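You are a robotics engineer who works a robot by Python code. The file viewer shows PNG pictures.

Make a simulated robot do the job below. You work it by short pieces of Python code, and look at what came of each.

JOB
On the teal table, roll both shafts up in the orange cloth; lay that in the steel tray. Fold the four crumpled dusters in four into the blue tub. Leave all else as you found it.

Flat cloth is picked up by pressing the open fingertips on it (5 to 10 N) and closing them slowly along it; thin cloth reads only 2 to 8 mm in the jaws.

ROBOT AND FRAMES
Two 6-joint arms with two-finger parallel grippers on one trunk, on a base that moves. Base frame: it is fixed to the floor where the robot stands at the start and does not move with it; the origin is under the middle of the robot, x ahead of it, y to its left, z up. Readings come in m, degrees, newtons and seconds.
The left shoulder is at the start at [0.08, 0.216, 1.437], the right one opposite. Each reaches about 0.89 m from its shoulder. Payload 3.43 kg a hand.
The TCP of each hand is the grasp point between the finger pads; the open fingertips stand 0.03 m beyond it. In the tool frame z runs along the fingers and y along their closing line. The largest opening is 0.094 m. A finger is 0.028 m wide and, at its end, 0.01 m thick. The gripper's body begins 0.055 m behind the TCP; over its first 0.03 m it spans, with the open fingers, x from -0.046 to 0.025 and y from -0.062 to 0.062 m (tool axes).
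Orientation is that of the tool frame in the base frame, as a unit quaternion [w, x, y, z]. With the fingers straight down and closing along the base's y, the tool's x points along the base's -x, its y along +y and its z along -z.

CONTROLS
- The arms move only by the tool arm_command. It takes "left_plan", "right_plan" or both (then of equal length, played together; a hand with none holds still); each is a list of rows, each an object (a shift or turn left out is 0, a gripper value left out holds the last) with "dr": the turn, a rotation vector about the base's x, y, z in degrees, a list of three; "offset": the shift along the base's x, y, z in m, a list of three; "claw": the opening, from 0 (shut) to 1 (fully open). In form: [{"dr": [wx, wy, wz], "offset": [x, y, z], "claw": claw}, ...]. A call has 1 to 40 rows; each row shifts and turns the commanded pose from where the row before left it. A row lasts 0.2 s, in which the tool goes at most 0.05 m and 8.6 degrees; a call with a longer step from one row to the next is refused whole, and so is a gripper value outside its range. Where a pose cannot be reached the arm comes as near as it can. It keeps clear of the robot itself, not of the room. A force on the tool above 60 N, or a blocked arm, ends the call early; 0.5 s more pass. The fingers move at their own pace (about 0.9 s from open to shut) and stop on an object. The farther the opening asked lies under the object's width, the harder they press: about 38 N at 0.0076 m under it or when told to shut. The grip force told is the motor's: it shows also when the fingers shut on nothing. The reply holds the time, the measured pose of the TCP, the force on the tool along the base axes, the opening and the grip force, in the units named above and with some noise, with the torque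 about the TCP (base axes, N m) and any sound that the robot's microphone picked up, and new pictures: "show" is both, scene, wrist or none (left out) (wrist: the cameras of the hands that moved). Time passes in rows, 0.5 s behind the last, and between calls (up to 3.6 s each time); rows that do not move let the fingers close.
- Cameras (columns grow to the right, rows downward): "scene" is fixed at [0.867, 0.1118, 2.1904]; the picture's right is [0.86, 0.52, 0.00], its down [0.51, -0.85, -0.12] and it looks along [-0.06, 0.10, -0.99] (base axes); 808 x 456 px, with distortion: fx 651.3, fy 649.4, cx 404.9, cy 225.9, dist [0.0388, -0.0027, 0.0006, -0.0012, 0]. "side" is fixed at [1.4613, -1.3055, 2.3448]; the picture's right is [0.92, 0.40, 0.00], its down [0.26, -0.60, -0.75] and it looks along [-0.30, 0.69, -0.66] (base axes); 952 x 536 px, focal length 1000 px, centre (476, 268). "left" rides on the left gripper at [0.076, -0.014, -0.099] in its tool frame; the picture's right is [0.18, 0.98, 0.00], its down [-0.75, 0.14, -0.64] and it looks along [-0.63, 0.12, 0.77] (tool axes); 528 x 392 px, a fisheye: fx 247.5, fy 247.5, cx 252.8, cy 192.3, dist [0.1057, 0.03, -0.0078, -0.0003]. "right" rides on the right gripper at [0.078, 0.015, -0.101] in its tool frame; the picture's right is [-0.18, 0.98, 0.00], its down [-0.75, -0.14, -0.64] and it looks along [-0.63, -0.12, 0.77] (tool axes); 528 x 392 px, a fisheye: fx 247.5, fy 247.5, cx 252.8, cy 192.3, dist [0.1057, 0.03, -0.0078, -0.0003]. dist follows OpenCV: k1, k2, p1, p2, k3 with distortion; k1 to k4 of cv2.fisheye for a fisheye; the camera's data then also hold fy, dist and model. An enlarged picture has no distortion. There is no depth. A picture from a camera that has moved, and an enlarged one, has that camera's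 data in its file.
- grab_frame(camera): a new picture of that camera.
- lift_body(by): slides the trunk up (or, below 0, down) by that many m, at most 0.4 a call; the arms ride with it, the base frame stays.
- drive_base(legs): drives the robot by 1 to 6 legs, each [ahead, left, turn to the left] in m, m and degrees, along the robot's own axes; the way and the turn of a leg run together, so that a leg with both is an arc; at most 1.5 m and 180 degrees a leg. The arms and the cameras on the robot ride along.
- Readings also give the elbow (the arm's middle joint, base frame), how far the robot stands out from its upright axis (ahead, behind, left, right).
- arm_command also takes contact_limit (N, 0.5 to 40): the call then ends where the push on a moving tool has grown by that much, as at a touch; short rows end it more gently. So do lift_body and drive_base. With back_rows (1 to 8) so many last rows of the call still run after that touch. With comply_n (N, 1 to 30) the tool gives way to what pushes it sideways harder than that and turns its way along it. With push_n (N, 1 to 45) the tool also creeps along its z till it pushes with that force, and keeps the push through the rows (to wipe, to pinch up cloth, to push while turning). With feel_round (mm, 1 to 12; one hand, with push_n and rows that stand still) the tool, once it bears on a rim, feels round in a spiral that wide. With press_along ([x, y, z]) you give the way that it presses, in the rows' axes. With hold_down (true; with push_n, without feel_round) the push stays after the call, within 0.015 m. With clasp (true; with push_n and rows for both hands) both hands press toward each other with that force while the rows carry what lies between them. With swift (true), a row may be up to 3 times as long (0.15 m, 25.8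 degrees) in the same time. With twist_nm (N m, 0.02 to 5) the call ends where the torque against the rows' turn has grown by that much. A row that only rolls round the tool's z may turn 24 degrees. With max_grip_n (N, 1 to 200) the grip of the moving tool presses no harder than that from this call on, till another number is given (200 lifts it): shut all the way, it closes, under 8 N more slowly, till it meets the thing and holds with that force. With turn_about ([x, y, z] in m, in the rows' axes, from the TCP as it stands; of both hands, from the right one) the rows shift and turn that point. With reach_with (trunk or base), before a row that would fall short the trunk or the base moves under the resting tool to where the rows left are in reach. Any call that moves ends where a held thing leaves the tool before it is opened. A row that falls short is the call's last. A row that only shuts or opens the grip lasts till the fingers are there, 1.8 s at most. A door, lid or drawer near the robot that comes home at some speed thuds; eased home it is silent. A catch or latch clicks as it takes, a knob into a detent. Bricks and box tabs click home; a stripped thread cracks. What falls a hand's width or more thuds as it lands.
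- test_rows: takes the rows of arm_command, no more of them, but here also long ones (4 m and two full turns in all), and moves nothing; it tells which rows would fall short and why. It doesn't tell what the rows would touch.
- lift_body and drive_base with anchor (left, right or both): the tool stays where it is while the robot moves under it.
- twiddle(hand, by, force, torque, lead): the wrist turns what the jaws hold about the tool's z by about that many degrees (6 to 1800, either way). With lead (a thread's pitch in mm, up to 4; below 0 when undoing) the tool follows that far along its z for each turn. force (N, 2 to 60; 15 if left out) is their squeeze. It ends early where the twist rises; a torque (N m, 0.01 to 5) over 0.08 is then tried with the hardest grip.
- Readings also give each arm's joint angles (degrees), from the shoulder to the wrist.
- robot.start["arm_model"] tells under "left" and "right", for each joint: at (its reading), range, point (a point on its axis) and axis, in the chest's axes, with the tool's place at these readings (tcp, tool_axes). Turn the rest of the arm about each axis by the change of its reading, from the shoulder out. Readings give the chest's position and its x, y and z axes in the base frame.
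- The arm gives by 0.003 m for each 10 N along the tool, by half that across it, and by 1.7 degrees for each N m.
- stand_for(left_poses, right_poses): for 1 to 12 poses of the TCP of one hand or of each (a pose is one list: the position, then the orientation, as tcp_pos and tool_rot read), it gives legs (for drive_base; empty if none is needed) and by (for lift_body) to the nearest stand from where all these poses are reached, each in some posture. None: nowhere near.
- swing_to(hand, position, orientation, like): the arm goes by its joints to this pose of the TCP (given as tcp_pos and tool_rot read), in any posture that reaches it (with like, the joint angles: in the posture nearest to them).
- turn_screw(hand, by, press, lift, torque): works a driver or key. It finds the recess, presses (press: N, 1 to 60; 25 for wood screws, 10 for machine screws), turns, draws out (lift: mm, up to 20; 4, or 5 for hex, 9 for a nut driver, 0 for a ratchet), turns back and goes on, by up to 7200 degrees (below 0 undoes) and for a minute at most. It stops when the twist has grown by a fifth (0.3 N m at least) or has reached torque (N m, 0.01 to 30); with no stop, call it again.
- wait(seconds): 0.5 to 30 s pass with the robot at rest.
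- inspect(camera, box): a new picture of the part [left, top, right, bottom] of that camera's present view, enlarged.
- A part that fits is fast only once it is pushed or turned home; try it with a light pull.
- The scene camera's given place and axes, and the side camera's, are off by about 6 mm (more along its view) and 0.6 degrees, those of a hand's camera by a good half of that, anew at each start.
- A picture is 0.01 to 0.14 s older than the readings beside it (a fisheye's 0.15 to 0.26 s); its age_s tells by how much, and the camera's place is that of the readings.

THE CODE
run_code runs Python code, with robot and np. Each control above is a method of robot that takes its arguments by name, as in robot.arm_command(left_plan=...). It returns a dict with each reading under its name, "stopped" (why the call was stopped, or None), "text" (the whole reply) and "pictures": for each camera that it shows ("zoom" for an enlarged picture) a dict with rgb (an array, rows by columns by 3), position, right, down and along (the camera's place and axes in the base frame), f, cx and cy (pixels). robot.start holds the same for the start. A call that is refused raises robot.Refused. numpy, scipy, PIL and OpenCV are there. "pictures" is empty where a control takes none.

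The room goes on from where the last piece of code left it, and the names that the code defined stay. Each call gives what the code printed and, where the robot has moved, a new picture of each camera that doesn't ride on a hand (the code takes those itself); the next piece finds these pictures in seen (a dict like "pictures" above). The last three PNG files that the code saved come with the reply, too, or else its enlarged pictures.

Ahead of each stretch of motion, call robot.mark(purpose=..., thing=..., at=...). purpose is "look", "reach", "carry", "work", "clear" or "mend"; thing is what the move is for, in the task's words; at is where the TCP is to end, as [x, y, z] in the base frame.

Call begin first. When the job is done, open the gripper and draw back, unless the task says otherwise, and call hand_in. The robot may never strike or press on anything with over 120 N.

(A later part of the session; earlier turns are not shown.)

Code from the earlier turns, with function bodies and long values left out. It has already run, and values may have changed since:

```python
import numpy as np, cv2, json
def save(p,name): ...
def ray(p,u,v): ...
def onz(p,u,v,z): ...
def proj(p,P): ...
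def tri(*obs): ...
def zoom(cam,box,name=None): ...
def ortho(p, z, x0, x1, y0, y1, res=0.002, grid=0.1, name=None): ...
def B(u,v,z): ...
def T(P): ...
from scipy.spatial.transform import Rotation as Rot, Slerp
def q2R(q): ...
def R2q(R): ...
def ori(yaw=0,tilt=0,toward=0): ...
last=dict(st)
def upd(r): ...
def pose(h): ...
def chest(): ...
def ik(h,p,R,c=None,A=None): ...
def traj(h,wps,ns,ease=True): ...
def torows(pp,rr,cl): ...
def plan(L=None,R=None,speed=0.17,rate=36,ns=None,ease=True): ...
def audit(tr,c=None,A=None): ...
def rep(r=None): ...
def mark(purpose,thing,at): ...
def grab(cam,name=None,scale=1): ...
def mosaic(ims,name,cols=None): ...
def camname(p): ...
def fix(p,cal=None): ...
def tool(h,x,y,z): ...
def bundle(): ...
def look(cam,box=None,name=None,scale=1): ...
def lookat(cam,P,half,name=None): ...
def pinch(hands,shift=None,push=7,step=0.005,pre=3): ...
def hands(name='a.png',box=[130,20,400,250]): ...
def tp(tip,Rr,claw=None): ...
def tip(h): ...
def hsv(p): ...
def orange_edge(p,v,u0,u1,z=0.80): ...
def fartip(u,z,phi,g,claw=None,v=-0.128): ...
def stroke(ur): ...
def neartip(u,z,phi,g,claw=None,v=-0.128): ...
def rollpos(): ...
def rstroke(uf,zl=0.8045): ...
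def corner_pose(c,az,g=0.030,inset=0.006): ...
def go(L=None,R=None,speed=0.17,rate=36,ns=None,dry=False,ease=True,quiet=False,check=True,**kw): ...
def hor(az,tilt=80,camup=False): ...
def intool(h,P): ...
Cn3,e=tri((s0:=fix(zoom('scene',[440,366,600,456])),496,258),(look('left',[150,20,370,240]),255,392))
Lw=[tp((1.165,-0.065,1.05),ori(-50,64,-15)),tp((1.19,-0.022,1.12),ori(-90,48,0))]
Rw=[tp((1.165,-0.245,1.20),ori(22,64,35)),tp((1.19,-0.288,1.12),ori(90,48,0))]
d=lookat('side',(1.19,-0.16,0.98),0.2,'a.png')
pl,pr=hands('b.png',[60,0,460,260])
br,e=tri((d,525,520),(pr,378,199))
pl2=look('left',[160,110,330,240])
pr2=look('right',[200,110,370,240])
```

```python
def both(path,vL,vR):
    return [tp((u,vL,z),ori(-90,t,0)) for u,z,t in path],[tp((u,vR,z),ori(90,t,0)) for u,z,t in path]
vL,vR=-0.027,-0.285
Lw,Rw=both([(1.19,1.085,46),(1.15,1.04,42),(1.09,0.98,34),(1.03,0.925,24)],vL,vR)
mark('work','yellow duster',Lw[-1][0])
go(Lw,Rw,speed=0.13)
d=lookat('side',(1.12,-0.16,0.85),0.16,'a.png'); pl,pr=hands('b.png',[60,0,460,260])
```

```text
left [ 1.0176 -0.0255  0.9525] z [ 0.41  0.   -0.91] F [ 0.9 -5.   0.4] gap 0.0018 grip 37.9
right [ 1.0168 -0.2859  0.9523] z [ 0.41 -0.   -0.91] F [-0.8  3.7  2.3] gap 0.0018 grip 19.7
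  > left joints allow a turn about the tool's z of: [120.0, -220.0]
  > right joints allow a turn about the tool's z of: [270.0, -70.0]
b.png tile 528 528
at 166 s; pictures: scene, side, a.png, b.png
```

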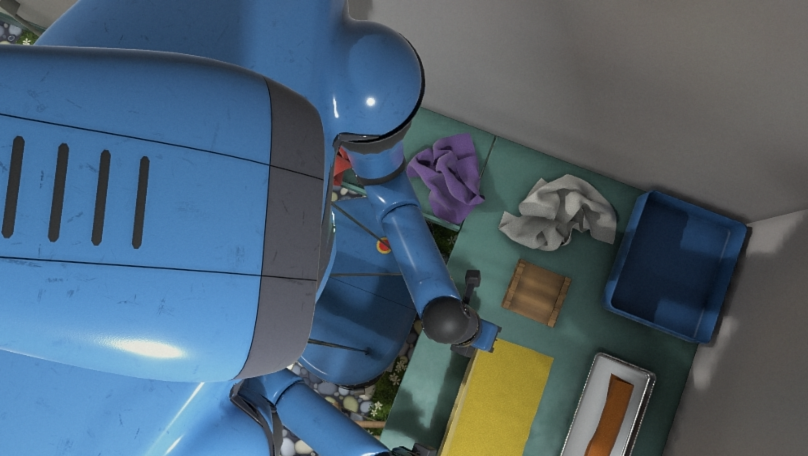

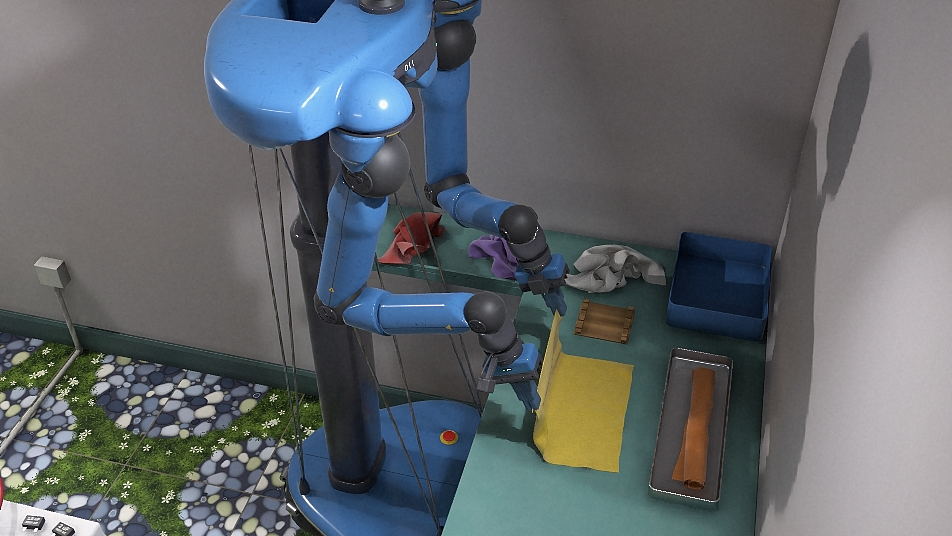

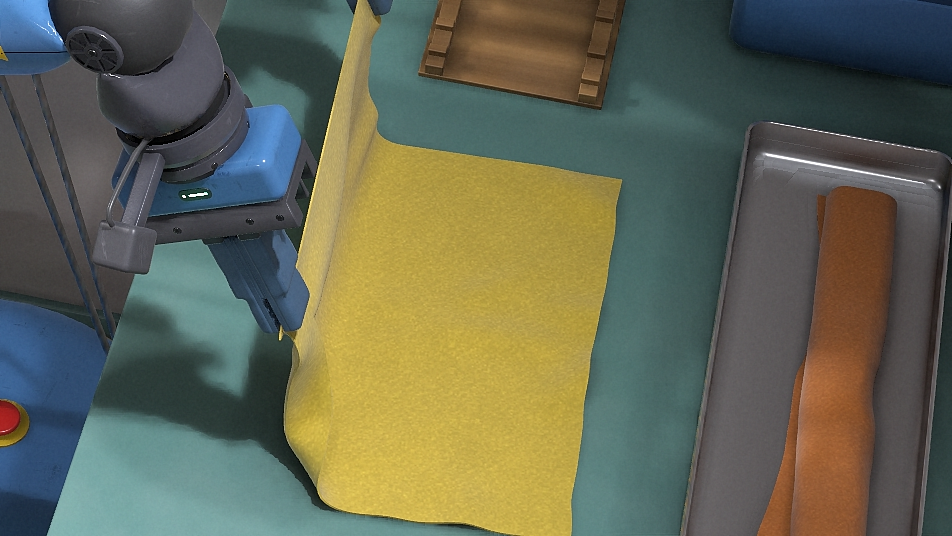

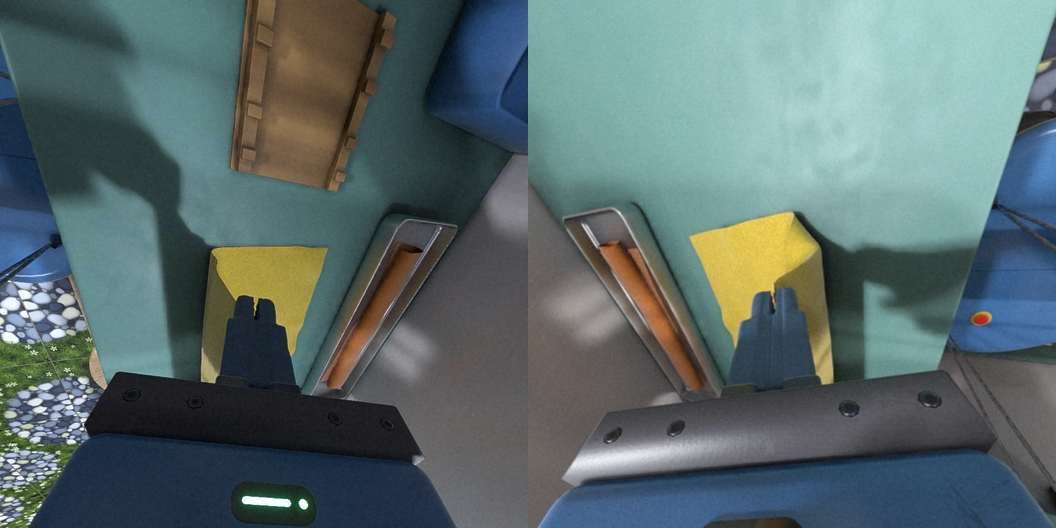

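```python
cl=onz(d,622,180,0.802); cr=onz(pr,162,236,0.802); print(cl,onz(pl,328,249,0.802),cr,np.linalg.norm(cl-cr))
def fold_over(endL,endR,tilt_end=-6):
    out=[]
    for h,end,yaw in (('left',endL,-90),('right',endR,90)):
        t0=tip(h); w=[]
        for f,z,t in ((0.3,0.918,14),(0.68,0.875,4),(0.93,0.828,tilt_end*0.7),(1.0,0.809,tilt_end)):
            q=t0+(np.array([end[0],end[1],0])-t0)*f; q[2]=z
            w.append(tp(q,ori(yaw,abs(t),0 if t>=0 else 180)))
        out.append(w)
    return out
eL=(cl[0]-0.019,cl[1]+0.002); eR=(cr[0]-0.009,max(cr[1]+0.019,eL[1]-0.259)); print(eL,eR)
Lw,Rw=fold_over(eL,eR)
mark('work','yellow duster, first fold',Lw[-1][0])
go(Lw,Rw,speed=[0.13,0.13,0.12,0.07])
pl,pr=hands('a.png',[100,0,420,260]); d=lookat('side',(1.12,-0.18,0.81),0.13,'b.png')
```

```text
[ 1.1916 -0.0197  0.802 ] [ 1.191  -0.0164  0.802 ] [ 1.198  -0.3048  0.802 ] 0.2851417542627659
(np.float64(1.172644279544387), np.float64(-0.01770791773803504)) (np.float64(1.1889732266151891), np.float64(-0.27670791773803505))
left [ 1.1757 -0.0178  0.8399] z [-0.11 -0.   -0.99] F [-0.3 -3.4  3.2] gap 0.0018 grip 38.1
right [ 1.1927 -0.2772  0.8394] z [-0.11  0.   -0.99] F [-1.3  2.6  1.9] gap 0.0018 grip 19.3
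  > left joints allow a turn about the tool's z of: [100.0, -230.0]
  > right joints allow a turn about the tool's z of: [260.0, -70.0]
a.png tile 528 528
at 169 s; pictures: scene, side, a.png, b.png
```

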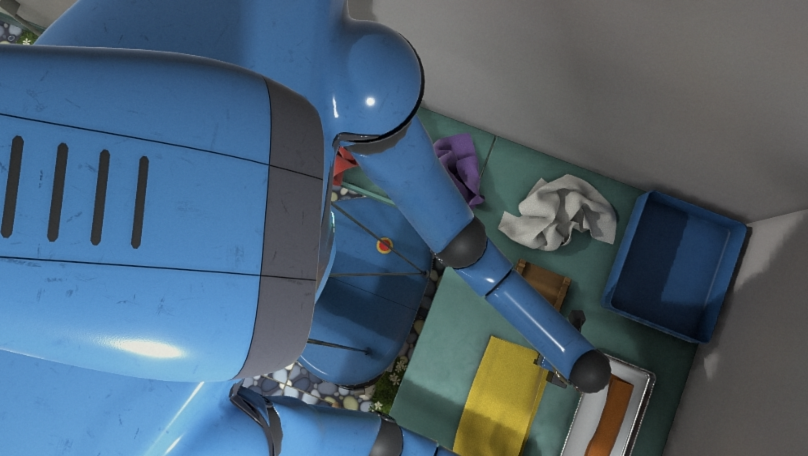

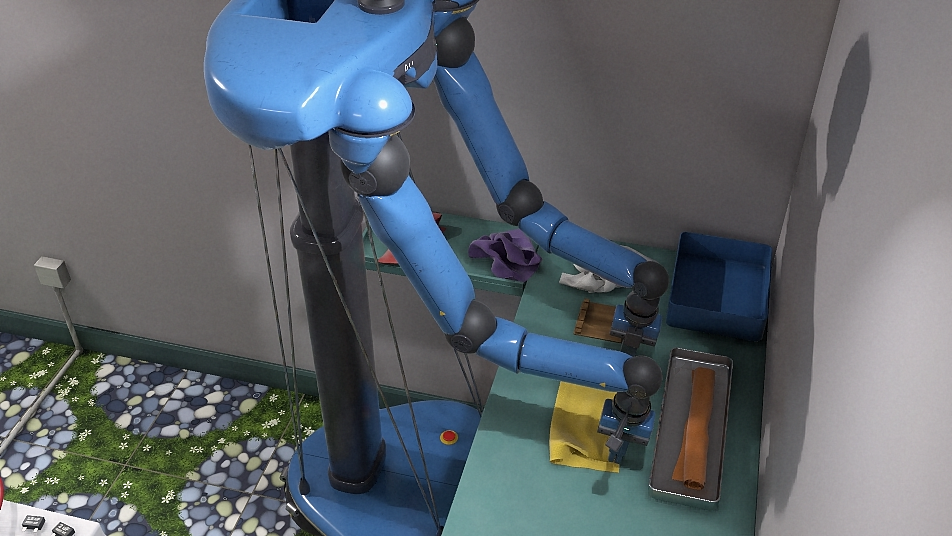

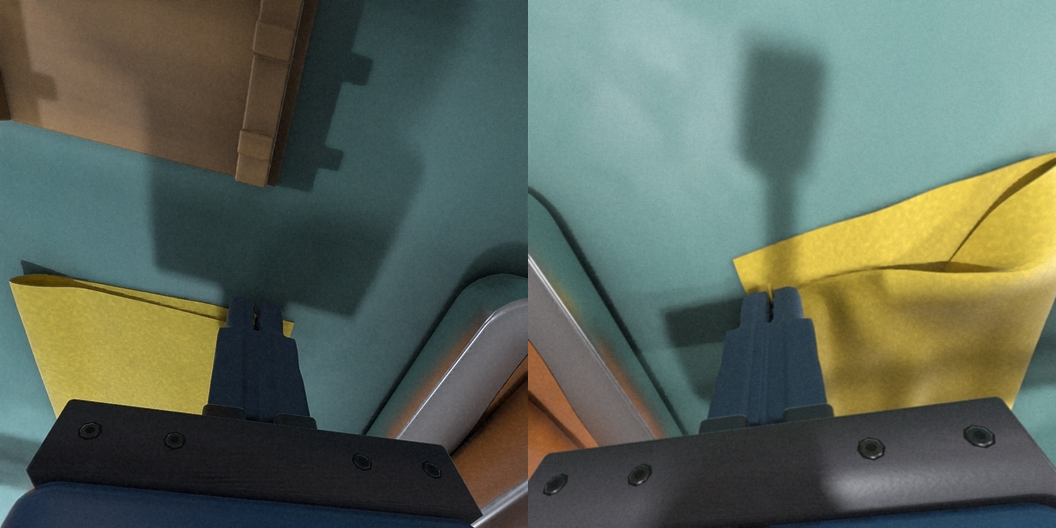

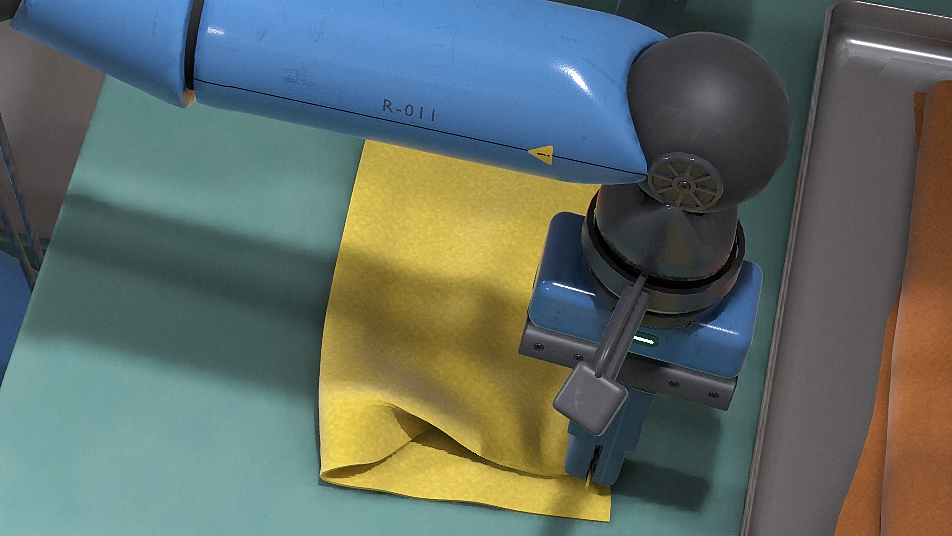

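```python
mark('mend','yellow duster, first fold',(1.06,-0.28,0.96))
Lw=[tp((1.135,-0.021,0.875),ori(-90,4,0)),tp((1.055,-0.026,0.935),ori(-90,18,0))]
Rw=[tp((1.145,-0.279,0.875),ori(70,14,70)),tp((1.055,-0.284,0.937),Rot.from_euler('y',-18,degrees=True)*ori(90,35,90))]
go(Lw,Rw,speed=0.13)
d=lookat('side',(1.10,-0.24,0.85),0.11,'b.png'); pr=look('right',[60,0,460,260],'a.png')
```

```text
left [ 1.0453 -0.0253  0.9623] z [ 0.31  0.   -0.95] F [ 2.6 -1.7  0.3] gap 0.0018 grip 37.6
right [ 1.0478 -0.301   0.9607] z [ 0.26  0.56 -0.78] F [-2.4  2.7  2.2] gap 0.0018 grip 18.5
  > left joints allow a turn about the tool's z of: [110.0, -220.0]
  > right joints allow a turn about the tool's z of: [280.0, -60.0]
at 172 s; pictures: scene, side, b.png, a.png
```

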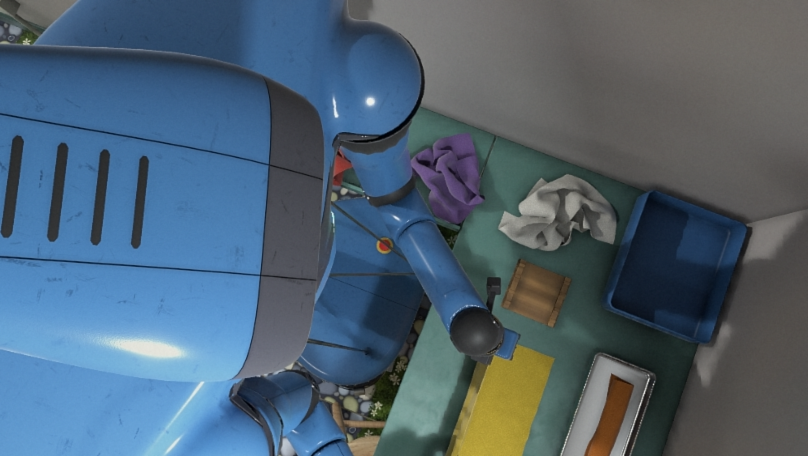

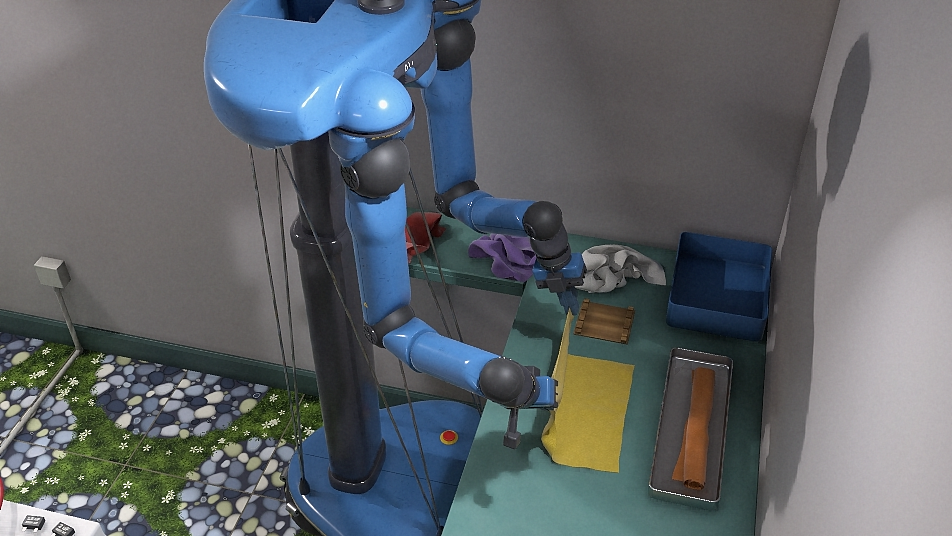

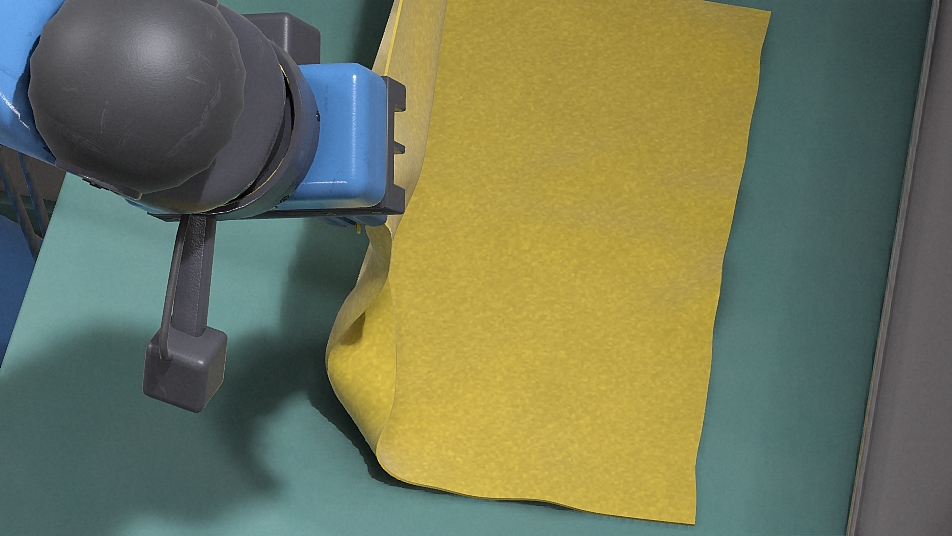

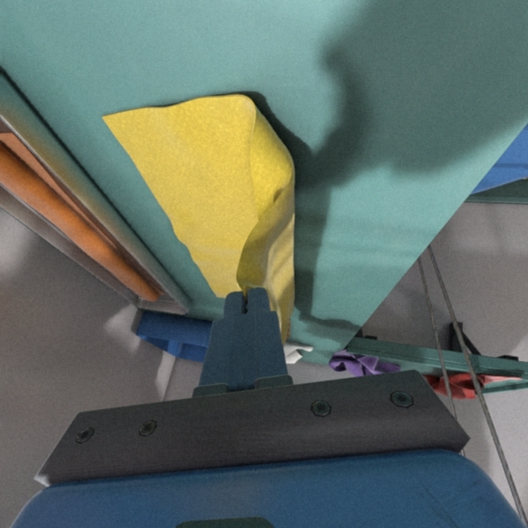

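```python
cl=onz(d,771,12,0.802); cr=onz(d,695,523,0.802); print(cl,cr)
pL=[(1.09,-0.027,0.928),(1.14,-0.026,0.885),(1.168,-0.024,0.835),(1.173,-0.023,0.809)]
pR=[(1.10,-0.286,0.934),(1.152,-0.285,0.890),(1.183,-0.283,0.838),(1.188,-0.282,0.810)]
Lw=[tp(p_,ori(-90,t,tw)) for p_,(t,tw) in zip(pL,[(10,0),(2,0),(4,180),(6,180)])]
Rw=[tp(p_,ori(y,t,tw)) for p_,(y,t,tw) in zip(pR,[(78,32,78),(65,24,100),(55,16,125),(50,12,135)])]
mark('work','yellow duster, first fold',Lw[-1][0])
go(Lw,Rw,speed=[0.13,0.13,0.12,0.07])
pr=look('right',[100,0,420,260],'a.png'); d=lookat('side',(1.12,-0.22,0.81),0.10,'b.png')
```

```text
[ 1.1934 -0.0196  0.802 ] [ 1.202 -0.305  0.802]
left n 13 jmin [ -41.   -1.   63.  -12. -110.  -66.] jmax [-24.  26. 120.   2. -94. -54.] short 0.000 elbow zmin 1.034 vmax 0.165 wrist vmax -0.023 umax 1.198 zmin 1.043
right n 13 jmin [   8.   -5.   67.    7. -117. -112.] jmax [  33.   23.  118.   42. -100.  -58.] short 0.000 elbow zmin 1.033 vmax -0.249 wrist vmax -0.317 umax 1.223 zmin 1.040
[4 3 3 3]
Traceback (most recent call last):
  File "code63", line 8, in <module>
    go(Lw,Rw,speed=[0.13,0.13,0.12,0.07])
    ~~^^^^^^^^^^^^^^^^^^^^^^^^^^^^^^^^^^^
  File "code48", line 13, in go
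    audit(tr); print(n_); raise RuntimeError('NOT MOVED: '+t+str(bad))
                          ^^^^^^^^^^^^^^^^^^^^^^^^^^^^^^^^^^^^^^^^^^^^
RuntimeError: NOT MOVED: right hand would fall short: row 3, 4 (row 3: joint 5 at its end (1 is at the shoulder); short by 0.005 m and 2.0 degrees; another posture of the arm reaches the last pose; with reach_with the robot looks for a place from which the rows are in reach)[]
at 172 s; pictures: scene, side
```

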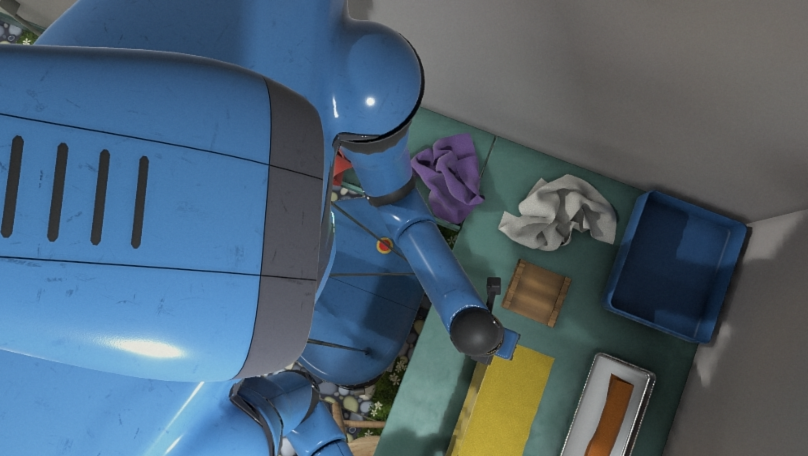

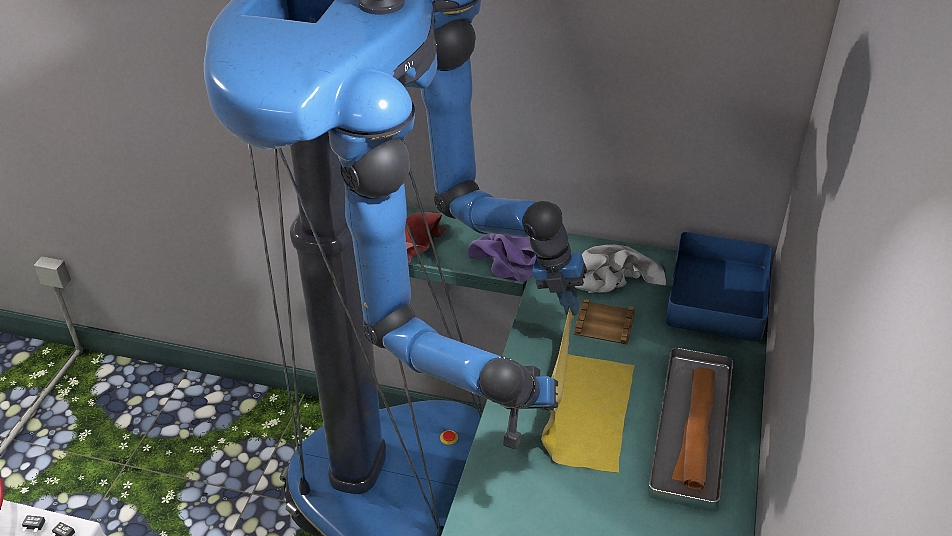

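```python
Rw=[tp(p_,ori(y,t,tw)) for p_,(y,t,tw) in zip(pR,[(78,32,62),(65,22,80),(55,14,110),(50,10,130)])]
go(Lw,Rw,speed=[0.13,0.13,0.12,0.07])
pr=look('right',[100,0,420,260],'a.png'); d=lookat('side',(1.12,-0.22,0.81),0.10,'b.png')
```

```text
left [ 1.1761 -0.0239  0.8396] z [-0.1  -0.   -0.99] F [-1.6 -1.4  4.5] gap 0.0018 grip 37.8
right [ 1.1914 -0.286   0.8392] z [-0.11  0.14 -0.98] F [-0.3  2.1  3.3] gap 0.0018 grip 19.0
  > left joints allow a turn about the tool's z of: [100.0, -230.0]
  > right joints allow a turn about the tool's z of: [230.0, -110.0]
at 174 s; pictures: scene, side, a.png, b.png
```

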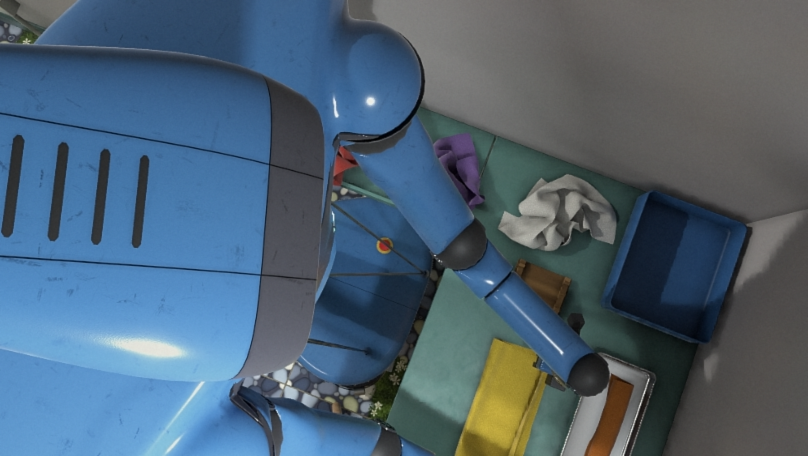

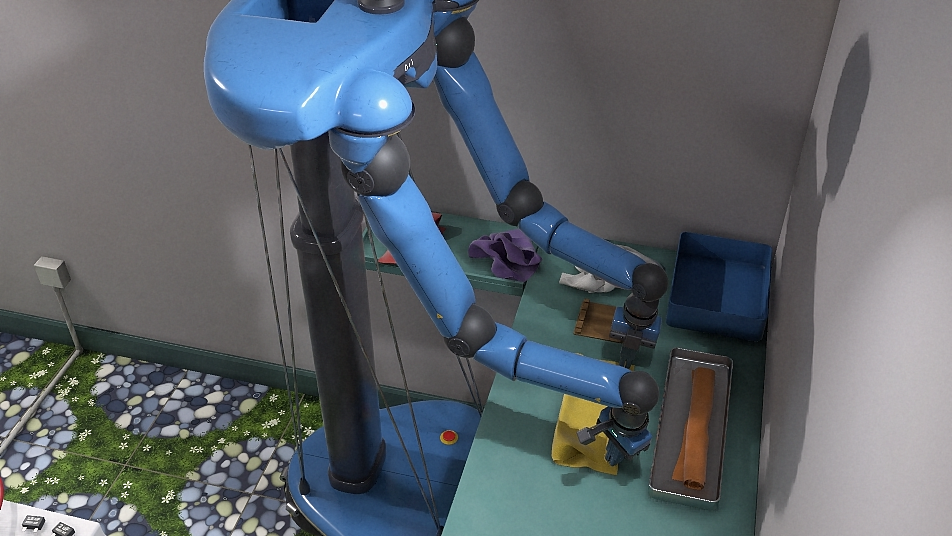

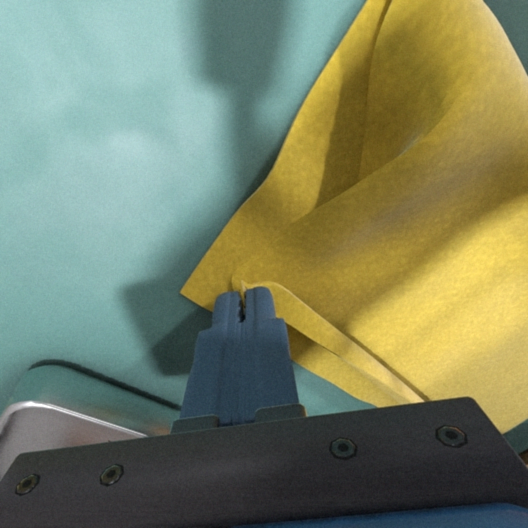

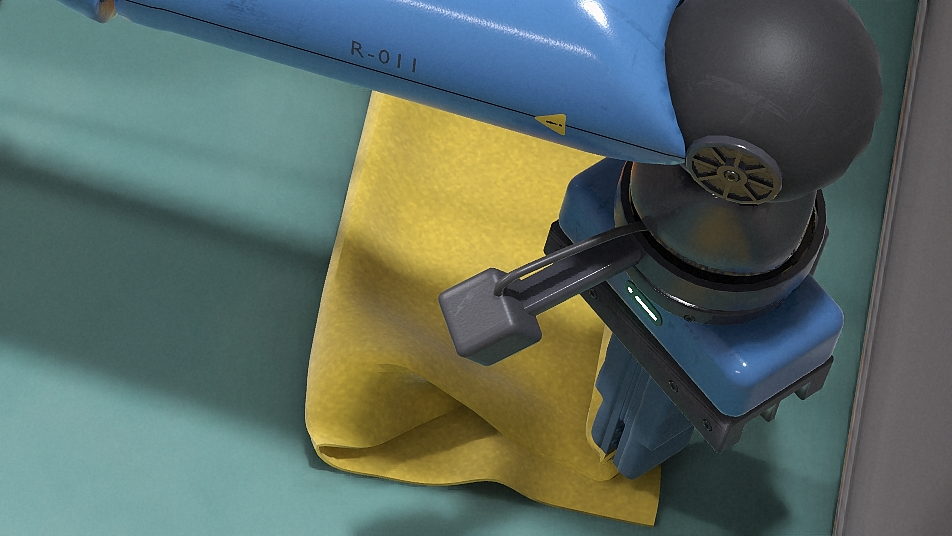

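```python
mark('mend','yellow duster, twisted corner',(1.05,-0.29,0.98))
Lw=[tp((1.135,-0.026,0.88),ori(-90,6,0)),tp((1.06,-0.028,0.955),ori(-90,22,0))]
Rw=[tp((1.145,-0.280,0.88),ori(-10,10,30)),tp((1.06,-0.283,0.955),ori(-90,30,40))]
go(Lw,Rw,speed=0.13,rate=42)
d=lookat('side',(1.10,-0.24,0.86),0.11,'b.png'); pr=look('right',[130,40,400,260],'a.png')
```

```text
left [ 1.0482 -0.0272  0.9822] z [ 0.38 -0.   -0.93] F [1.7 0.6 0. ] gap 0.0018 grip 38.1
right [ 1.0483 -0.2925  0.9816] z [ 0.38  0.33 -0.87] F [-0.9 -0.2  0.9] gap 0.0018 grip 19.1
  > left joints allow a turn about the tool's z of: [110.0, -220.0]
  > right joints allow a turn about the tool's z of: [90.0, -240.0]
at 179 s; pictures: scene, side, b.png, a.png
```

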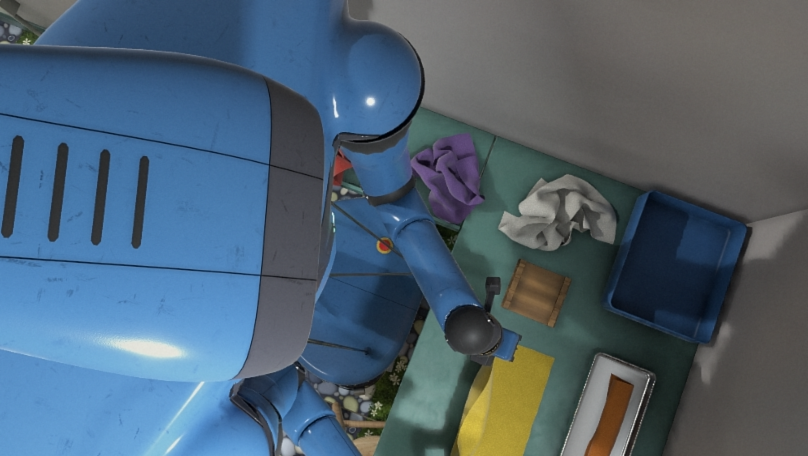

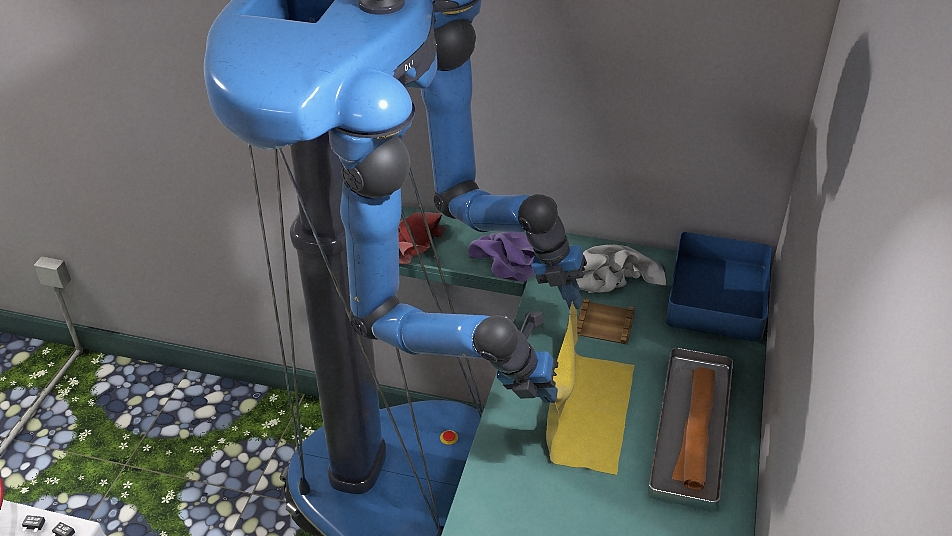

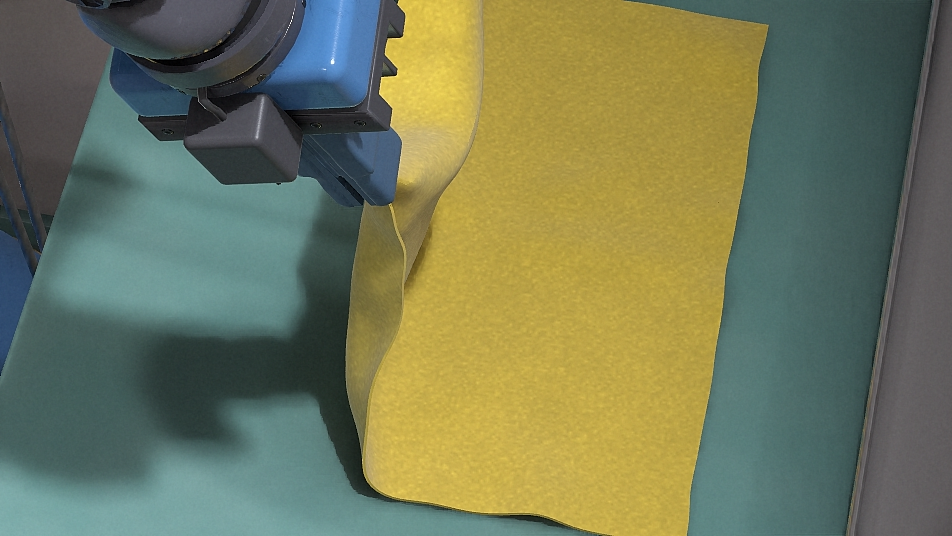

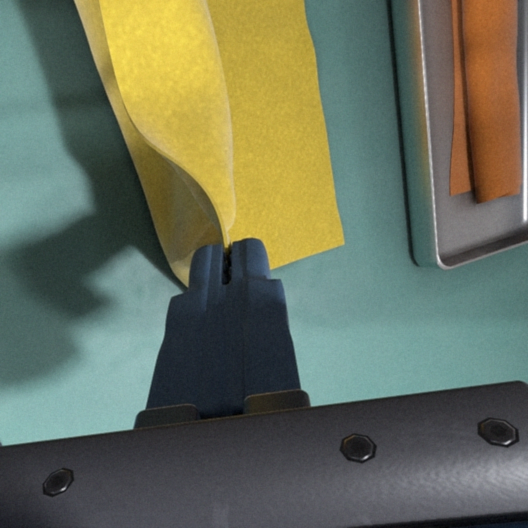

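```python
cl=onz(d,768,25,0.802); cr=onz(pr,345,245,0.802); print(cl,cr)
pL=[(1.062,-0.021,0.938),(1.115,-0.020,0.905),(1.163,-0.020,0.845),(1.173,-0.020,0.809)]
pR=[(1.066,-0.291,0.938),(1.122,-0.290,0.905),(1.172,-0.290,0.845),(1.183,-0.290,0.809)]
Lw=[tp(p_,ori(-90,t,tw)) for p_,(t,tw) in zip(pL,[(16,0),(6,0),(3,180),(6,180)])]
Rw=[tp(p_,ori(y,t,tw)) for p_,(y,t,tw) in zip(pR,[(-92,30,50),(-102,22,70),(-118,12,110),(-125,10,135)])]
mark('work','yellow duster, first fold',Lw[-1][0])
go(Lw,Rw,speed=[0.08,0.13,0.13,0.08])
pl,pr=hands('a.png',[100,0,420,260]); d=lookat('side',(1.12,-0.22,0.81),0.10,'b.png')
```

```text
[ 1.193  -0.0188  0.802 ] [ 1.1989 -0.312   0.802 ]
left [ 1.1766 -0.0208  0.8398] z [-0.1   0.   -0.99] F [ 0.8 -0.4  2.6] gap 0.0018 grip 37.9
right [ 1.1864 -0.2936  0.8379] z [-0.12  0.12 -0.99] F [-1.   0.3  3.1] gap 0.0018 grip 19.2
  > left joints allow a turn about the tool's z of: [100.0, -230.0]
  > right joints allow a turn about the tool's z of: [50.0, -290.0]
a.png tile 528 528
at 182 s; pictures: scene, side, a.png, b.png
```

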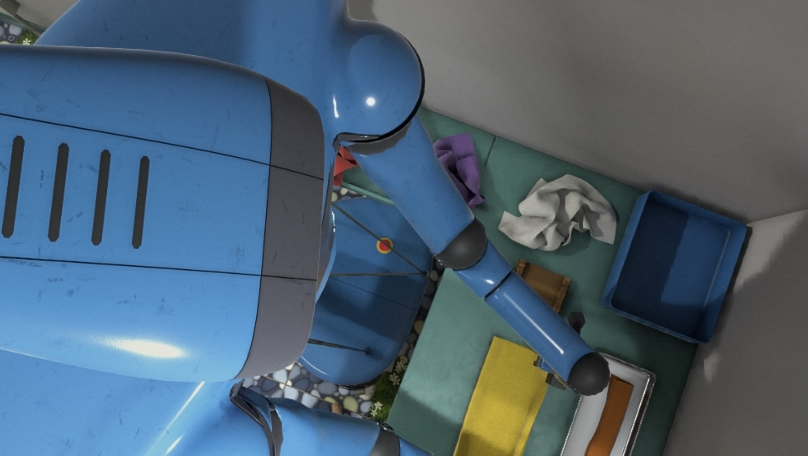

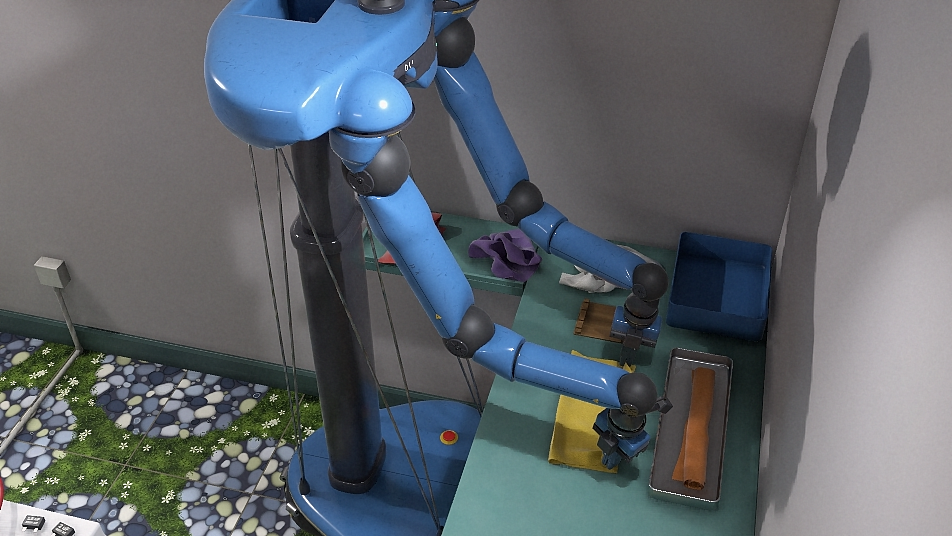

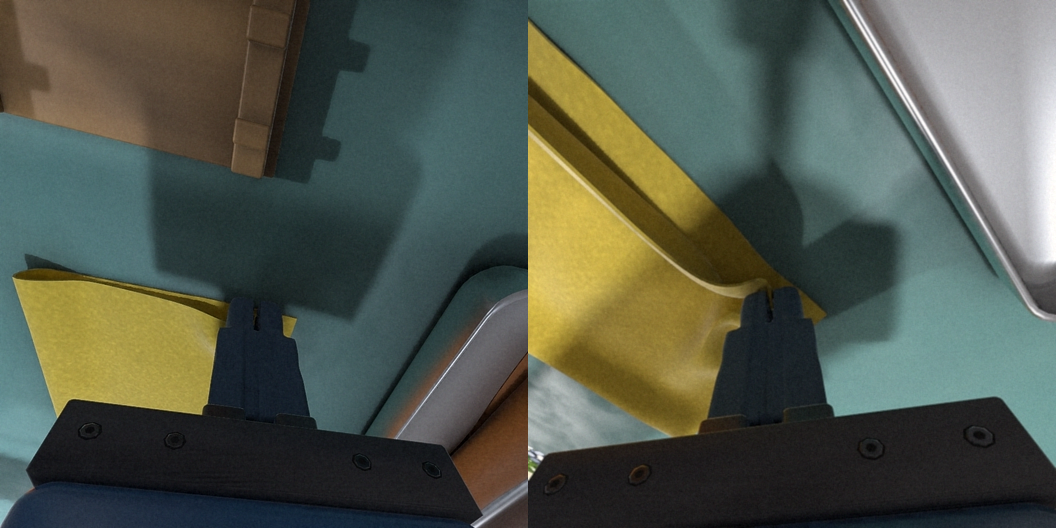

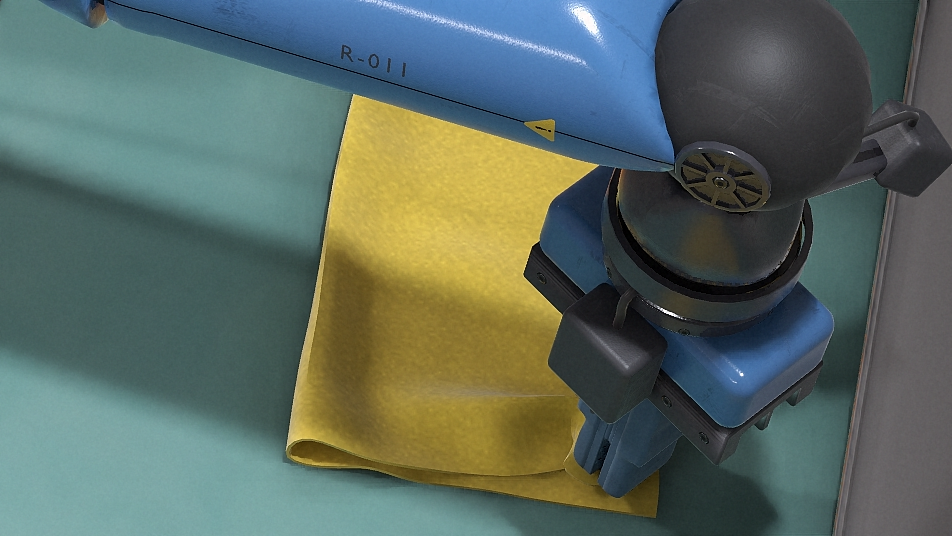

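```python
def release(dL,dR,n=[1,2,2]):
    W={}
    for h,dd in (('left',dL),('right',dR)):
        t0=tip(h); Rr=pose(h)[1]; dd=np.array([dd[0],dd[1],0.]); dd/=np.linalg.norm(dd)
        W[h]=[tp(t0+dd*0.002,Rr,0.022),tp(t0+dd*0.012,Rr),tp(t0+dd*0.036+np.array([0,0,0.002]),Rr)]
    return W['left'],W['right']
Lw,Rw=release((1,0),(1,-1))
mark('clear','yellow duster',Lw[-1][0])
go(Lw,Rw,ns=[1,2,2],quiet=True)
Lw=[((1.205,-0.03,0.875),ori(-80),0.055),((1.14,-0.13,0.89),ori(-25)),((1.124,-0.164,0.868),ori(0))]
Rw=[((1.205,-0.325,0.875),ori(-125,6,90),0.04),tp((1.14,-0.37,0.90),ori(-135,35,45)),tp((1.08,-0.37,0.94),ori(-140,60,40))]
mark('reach','yellow duster, middle of the strip',(1.124,-0.164,0.835))
go(Lw,Rw,speed=0.16,rate=42)
d=lookat('side',(1.12,-0.17,0.81),0.14,'b.png'); pl=look('left',name='a.png')
```

```text
left [ 1.1231 -0.1639  0.8676] z [ 0.01 -0.   -1.  ] F [ 0.6 -0.8  0.7] gap 0.0548 grip 0.2
right [ 1.0597 -0.3868  0.9551] z [ 0.67  0.56 -0.5 ] F [-2.3  0.8  4.6] gap 0.0398 grip 0.0
  > left joints allow a turn about the tool's z of: [210.0, -130.0]
  > right joints allow a turn about the tool's z of: [70.0, -270.0]
at 187 s; pictures: scene, side, b.png, a.png
```

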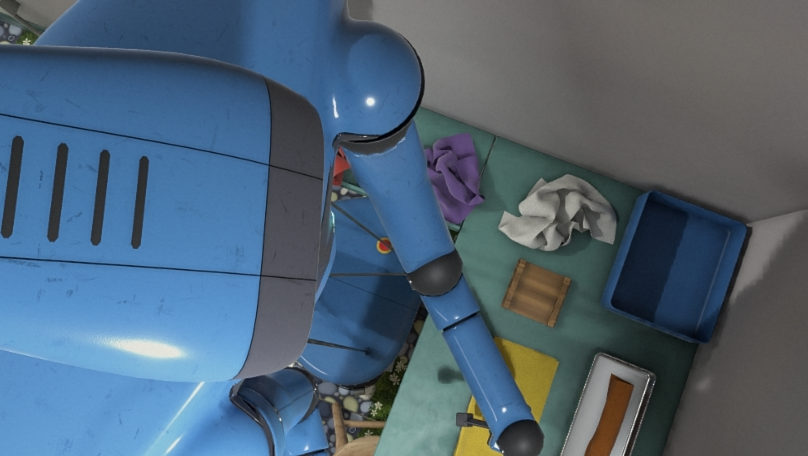

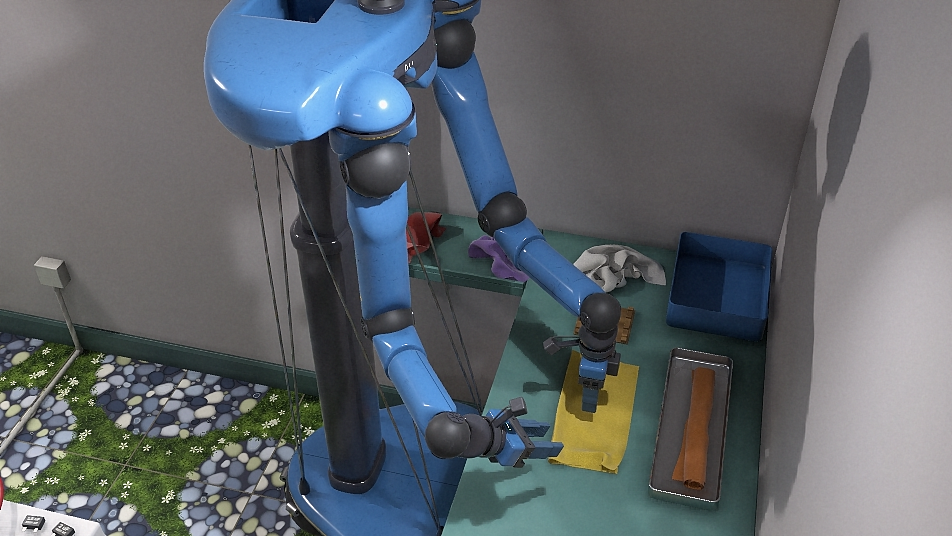

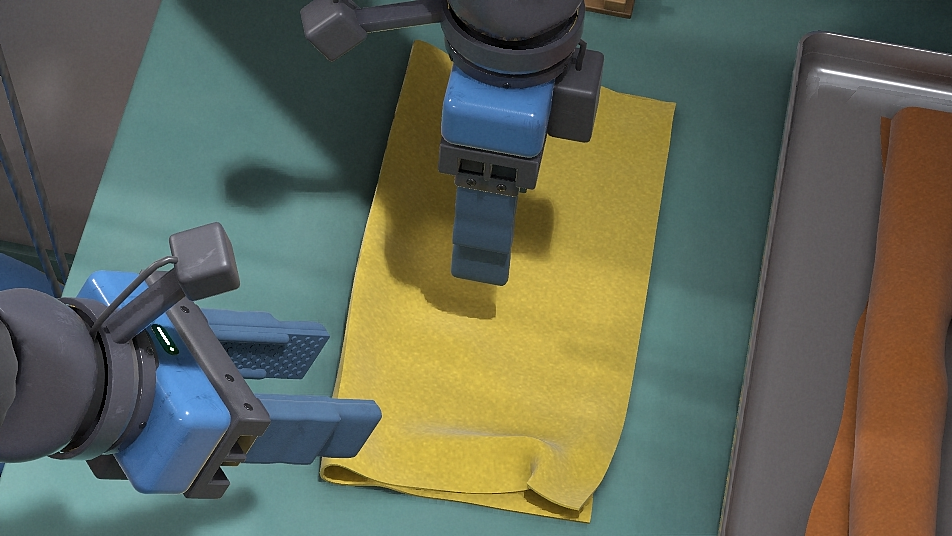

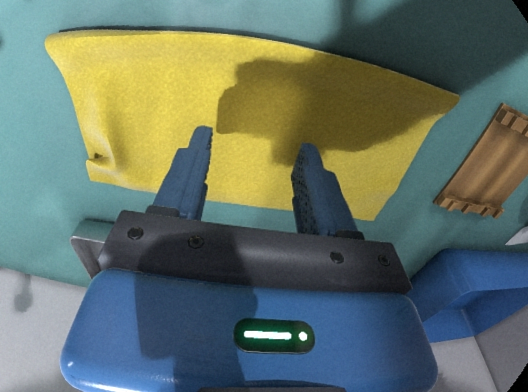

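```python
Q=np.array([onz(d,415,41,0.806),onz(d,676,103,0.804),onz(d,321,472,0.806),onz(d,590,518,0.803)]); print(Q)
cen=Q.mean(0); ax=(Q[0]+Q[1]-Q[2]-Q[3]); yaw=np.degrees(np.arctan2(-ax[0],ax[1])); print(cen,yaw)
go(L=[((cen[0]+0.003,cen[1],0.837),ori(yaw))],speed=0.07,quiet=True)
pinch(['left'],push=9)
d=lookat('side',(1.12,-0.17,0.81),0.14,'b.png'); pl=look('left',[100,0,420,260],'a.png')
```

```text
[[ 1.0584 -0.0126  0.806 ]
 [ 1.2031 -0.0211  0.804 ]
 [ 1.0673 -0.3152  0.806 ]
 [ 1.1993 -0.3073  0.803 ]]
[ 1.1321 -0.164   0.8047] 0.48850885631510615
left [ 1.1361 -0.165   0.8319] z [ 0.01 -0.   -1.  ] F [ 0.8 -1.3  8.6] gap 0.011 grip 34.5
right [ 1.0597 -0.3859  0.9557] z [ 0.66  0.55 -0.5 ] F [-3.2  1.9  4.7] gap 0.0398 grip 0.0
  > left joints allow a turn about the tool's z of: [210.0, -130.0]
at 191 s; pictures: scene, side, b.png, a.png
```

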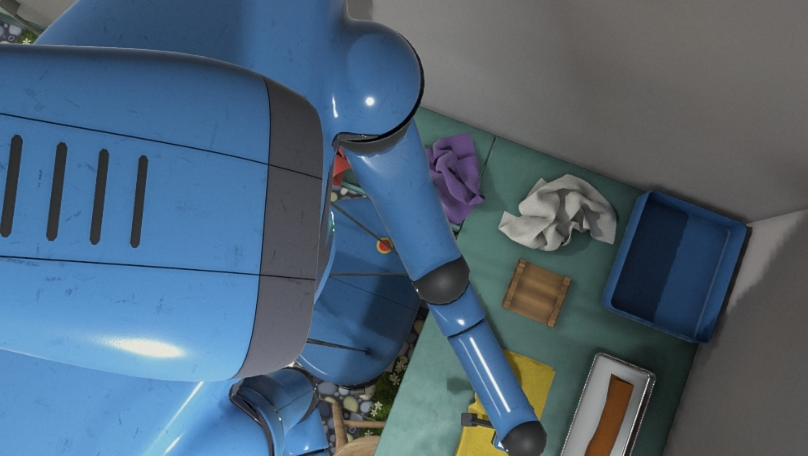

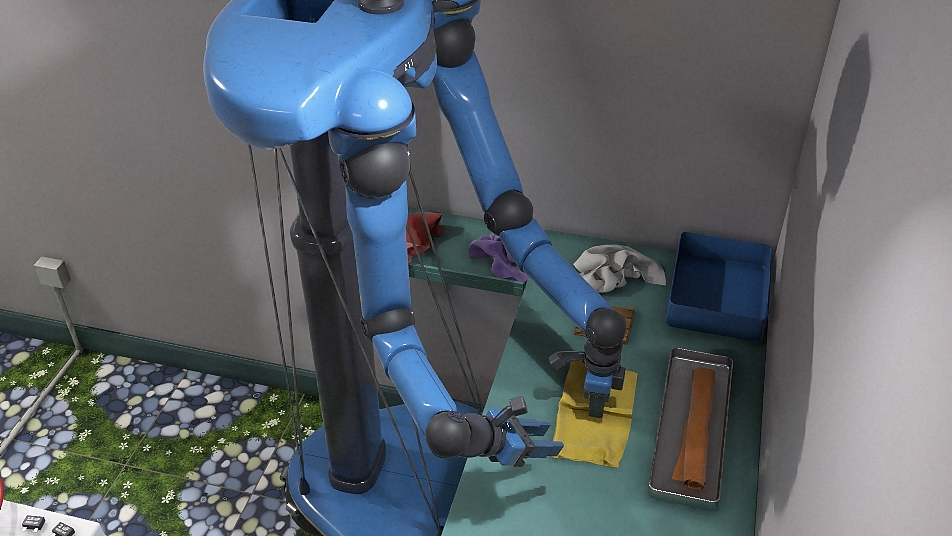

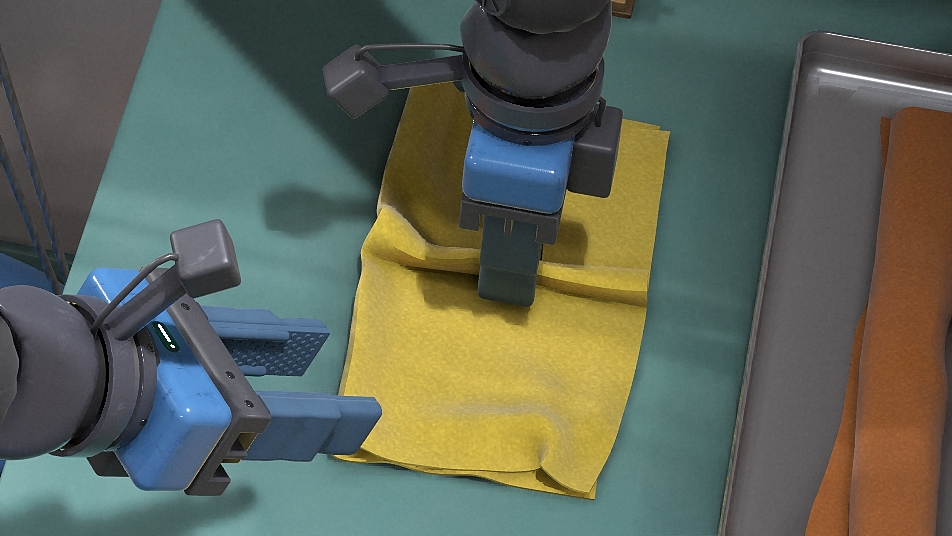

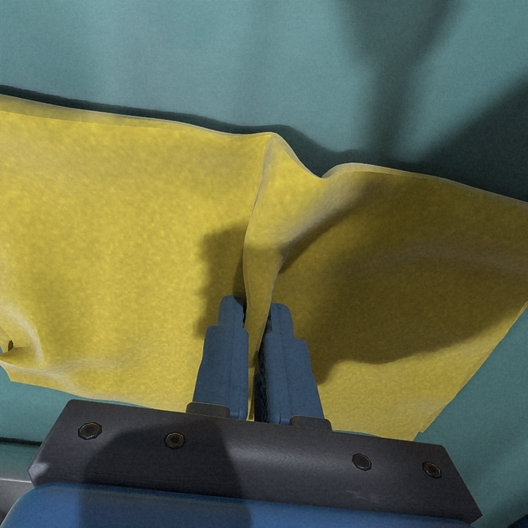

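```python
t0=tip('left')
mark('work','yellow duster, second fold',(t0[0],t0[1]+0.02,0.98))
go(L=[tp(t0+np.array([0,0,0.06]),ori(0)),tp(t0+np.array([0.01,0.01,0.15]),ori(0,0,0))],speed=0.12)
d=lookat('side',(1.13,-0.16,0.88),0.12,'b.png'); pr=look('right',name='a.png',scale=1.3)
stub=look('scene',[590,175,760,350],'c.png')
```

```text
left [ 1.146  -0.1531  0.9775] z [-0.01  0.   -1.  ] F [-0.8 -0.3 -0.8] gap 0.0108 grip 33.5
right [ 1.0602 -0.3859  0.9555] z [ 0.66  0.56 -0.5 ] F [-2.6  2.3  5.3] gap 0.0398 grip 0.0
  > left joints allow a turn about the tool's z of: [210.0, -130.0]
at 194 s; pictures: scene, side, b.png, a.png, c.png
```

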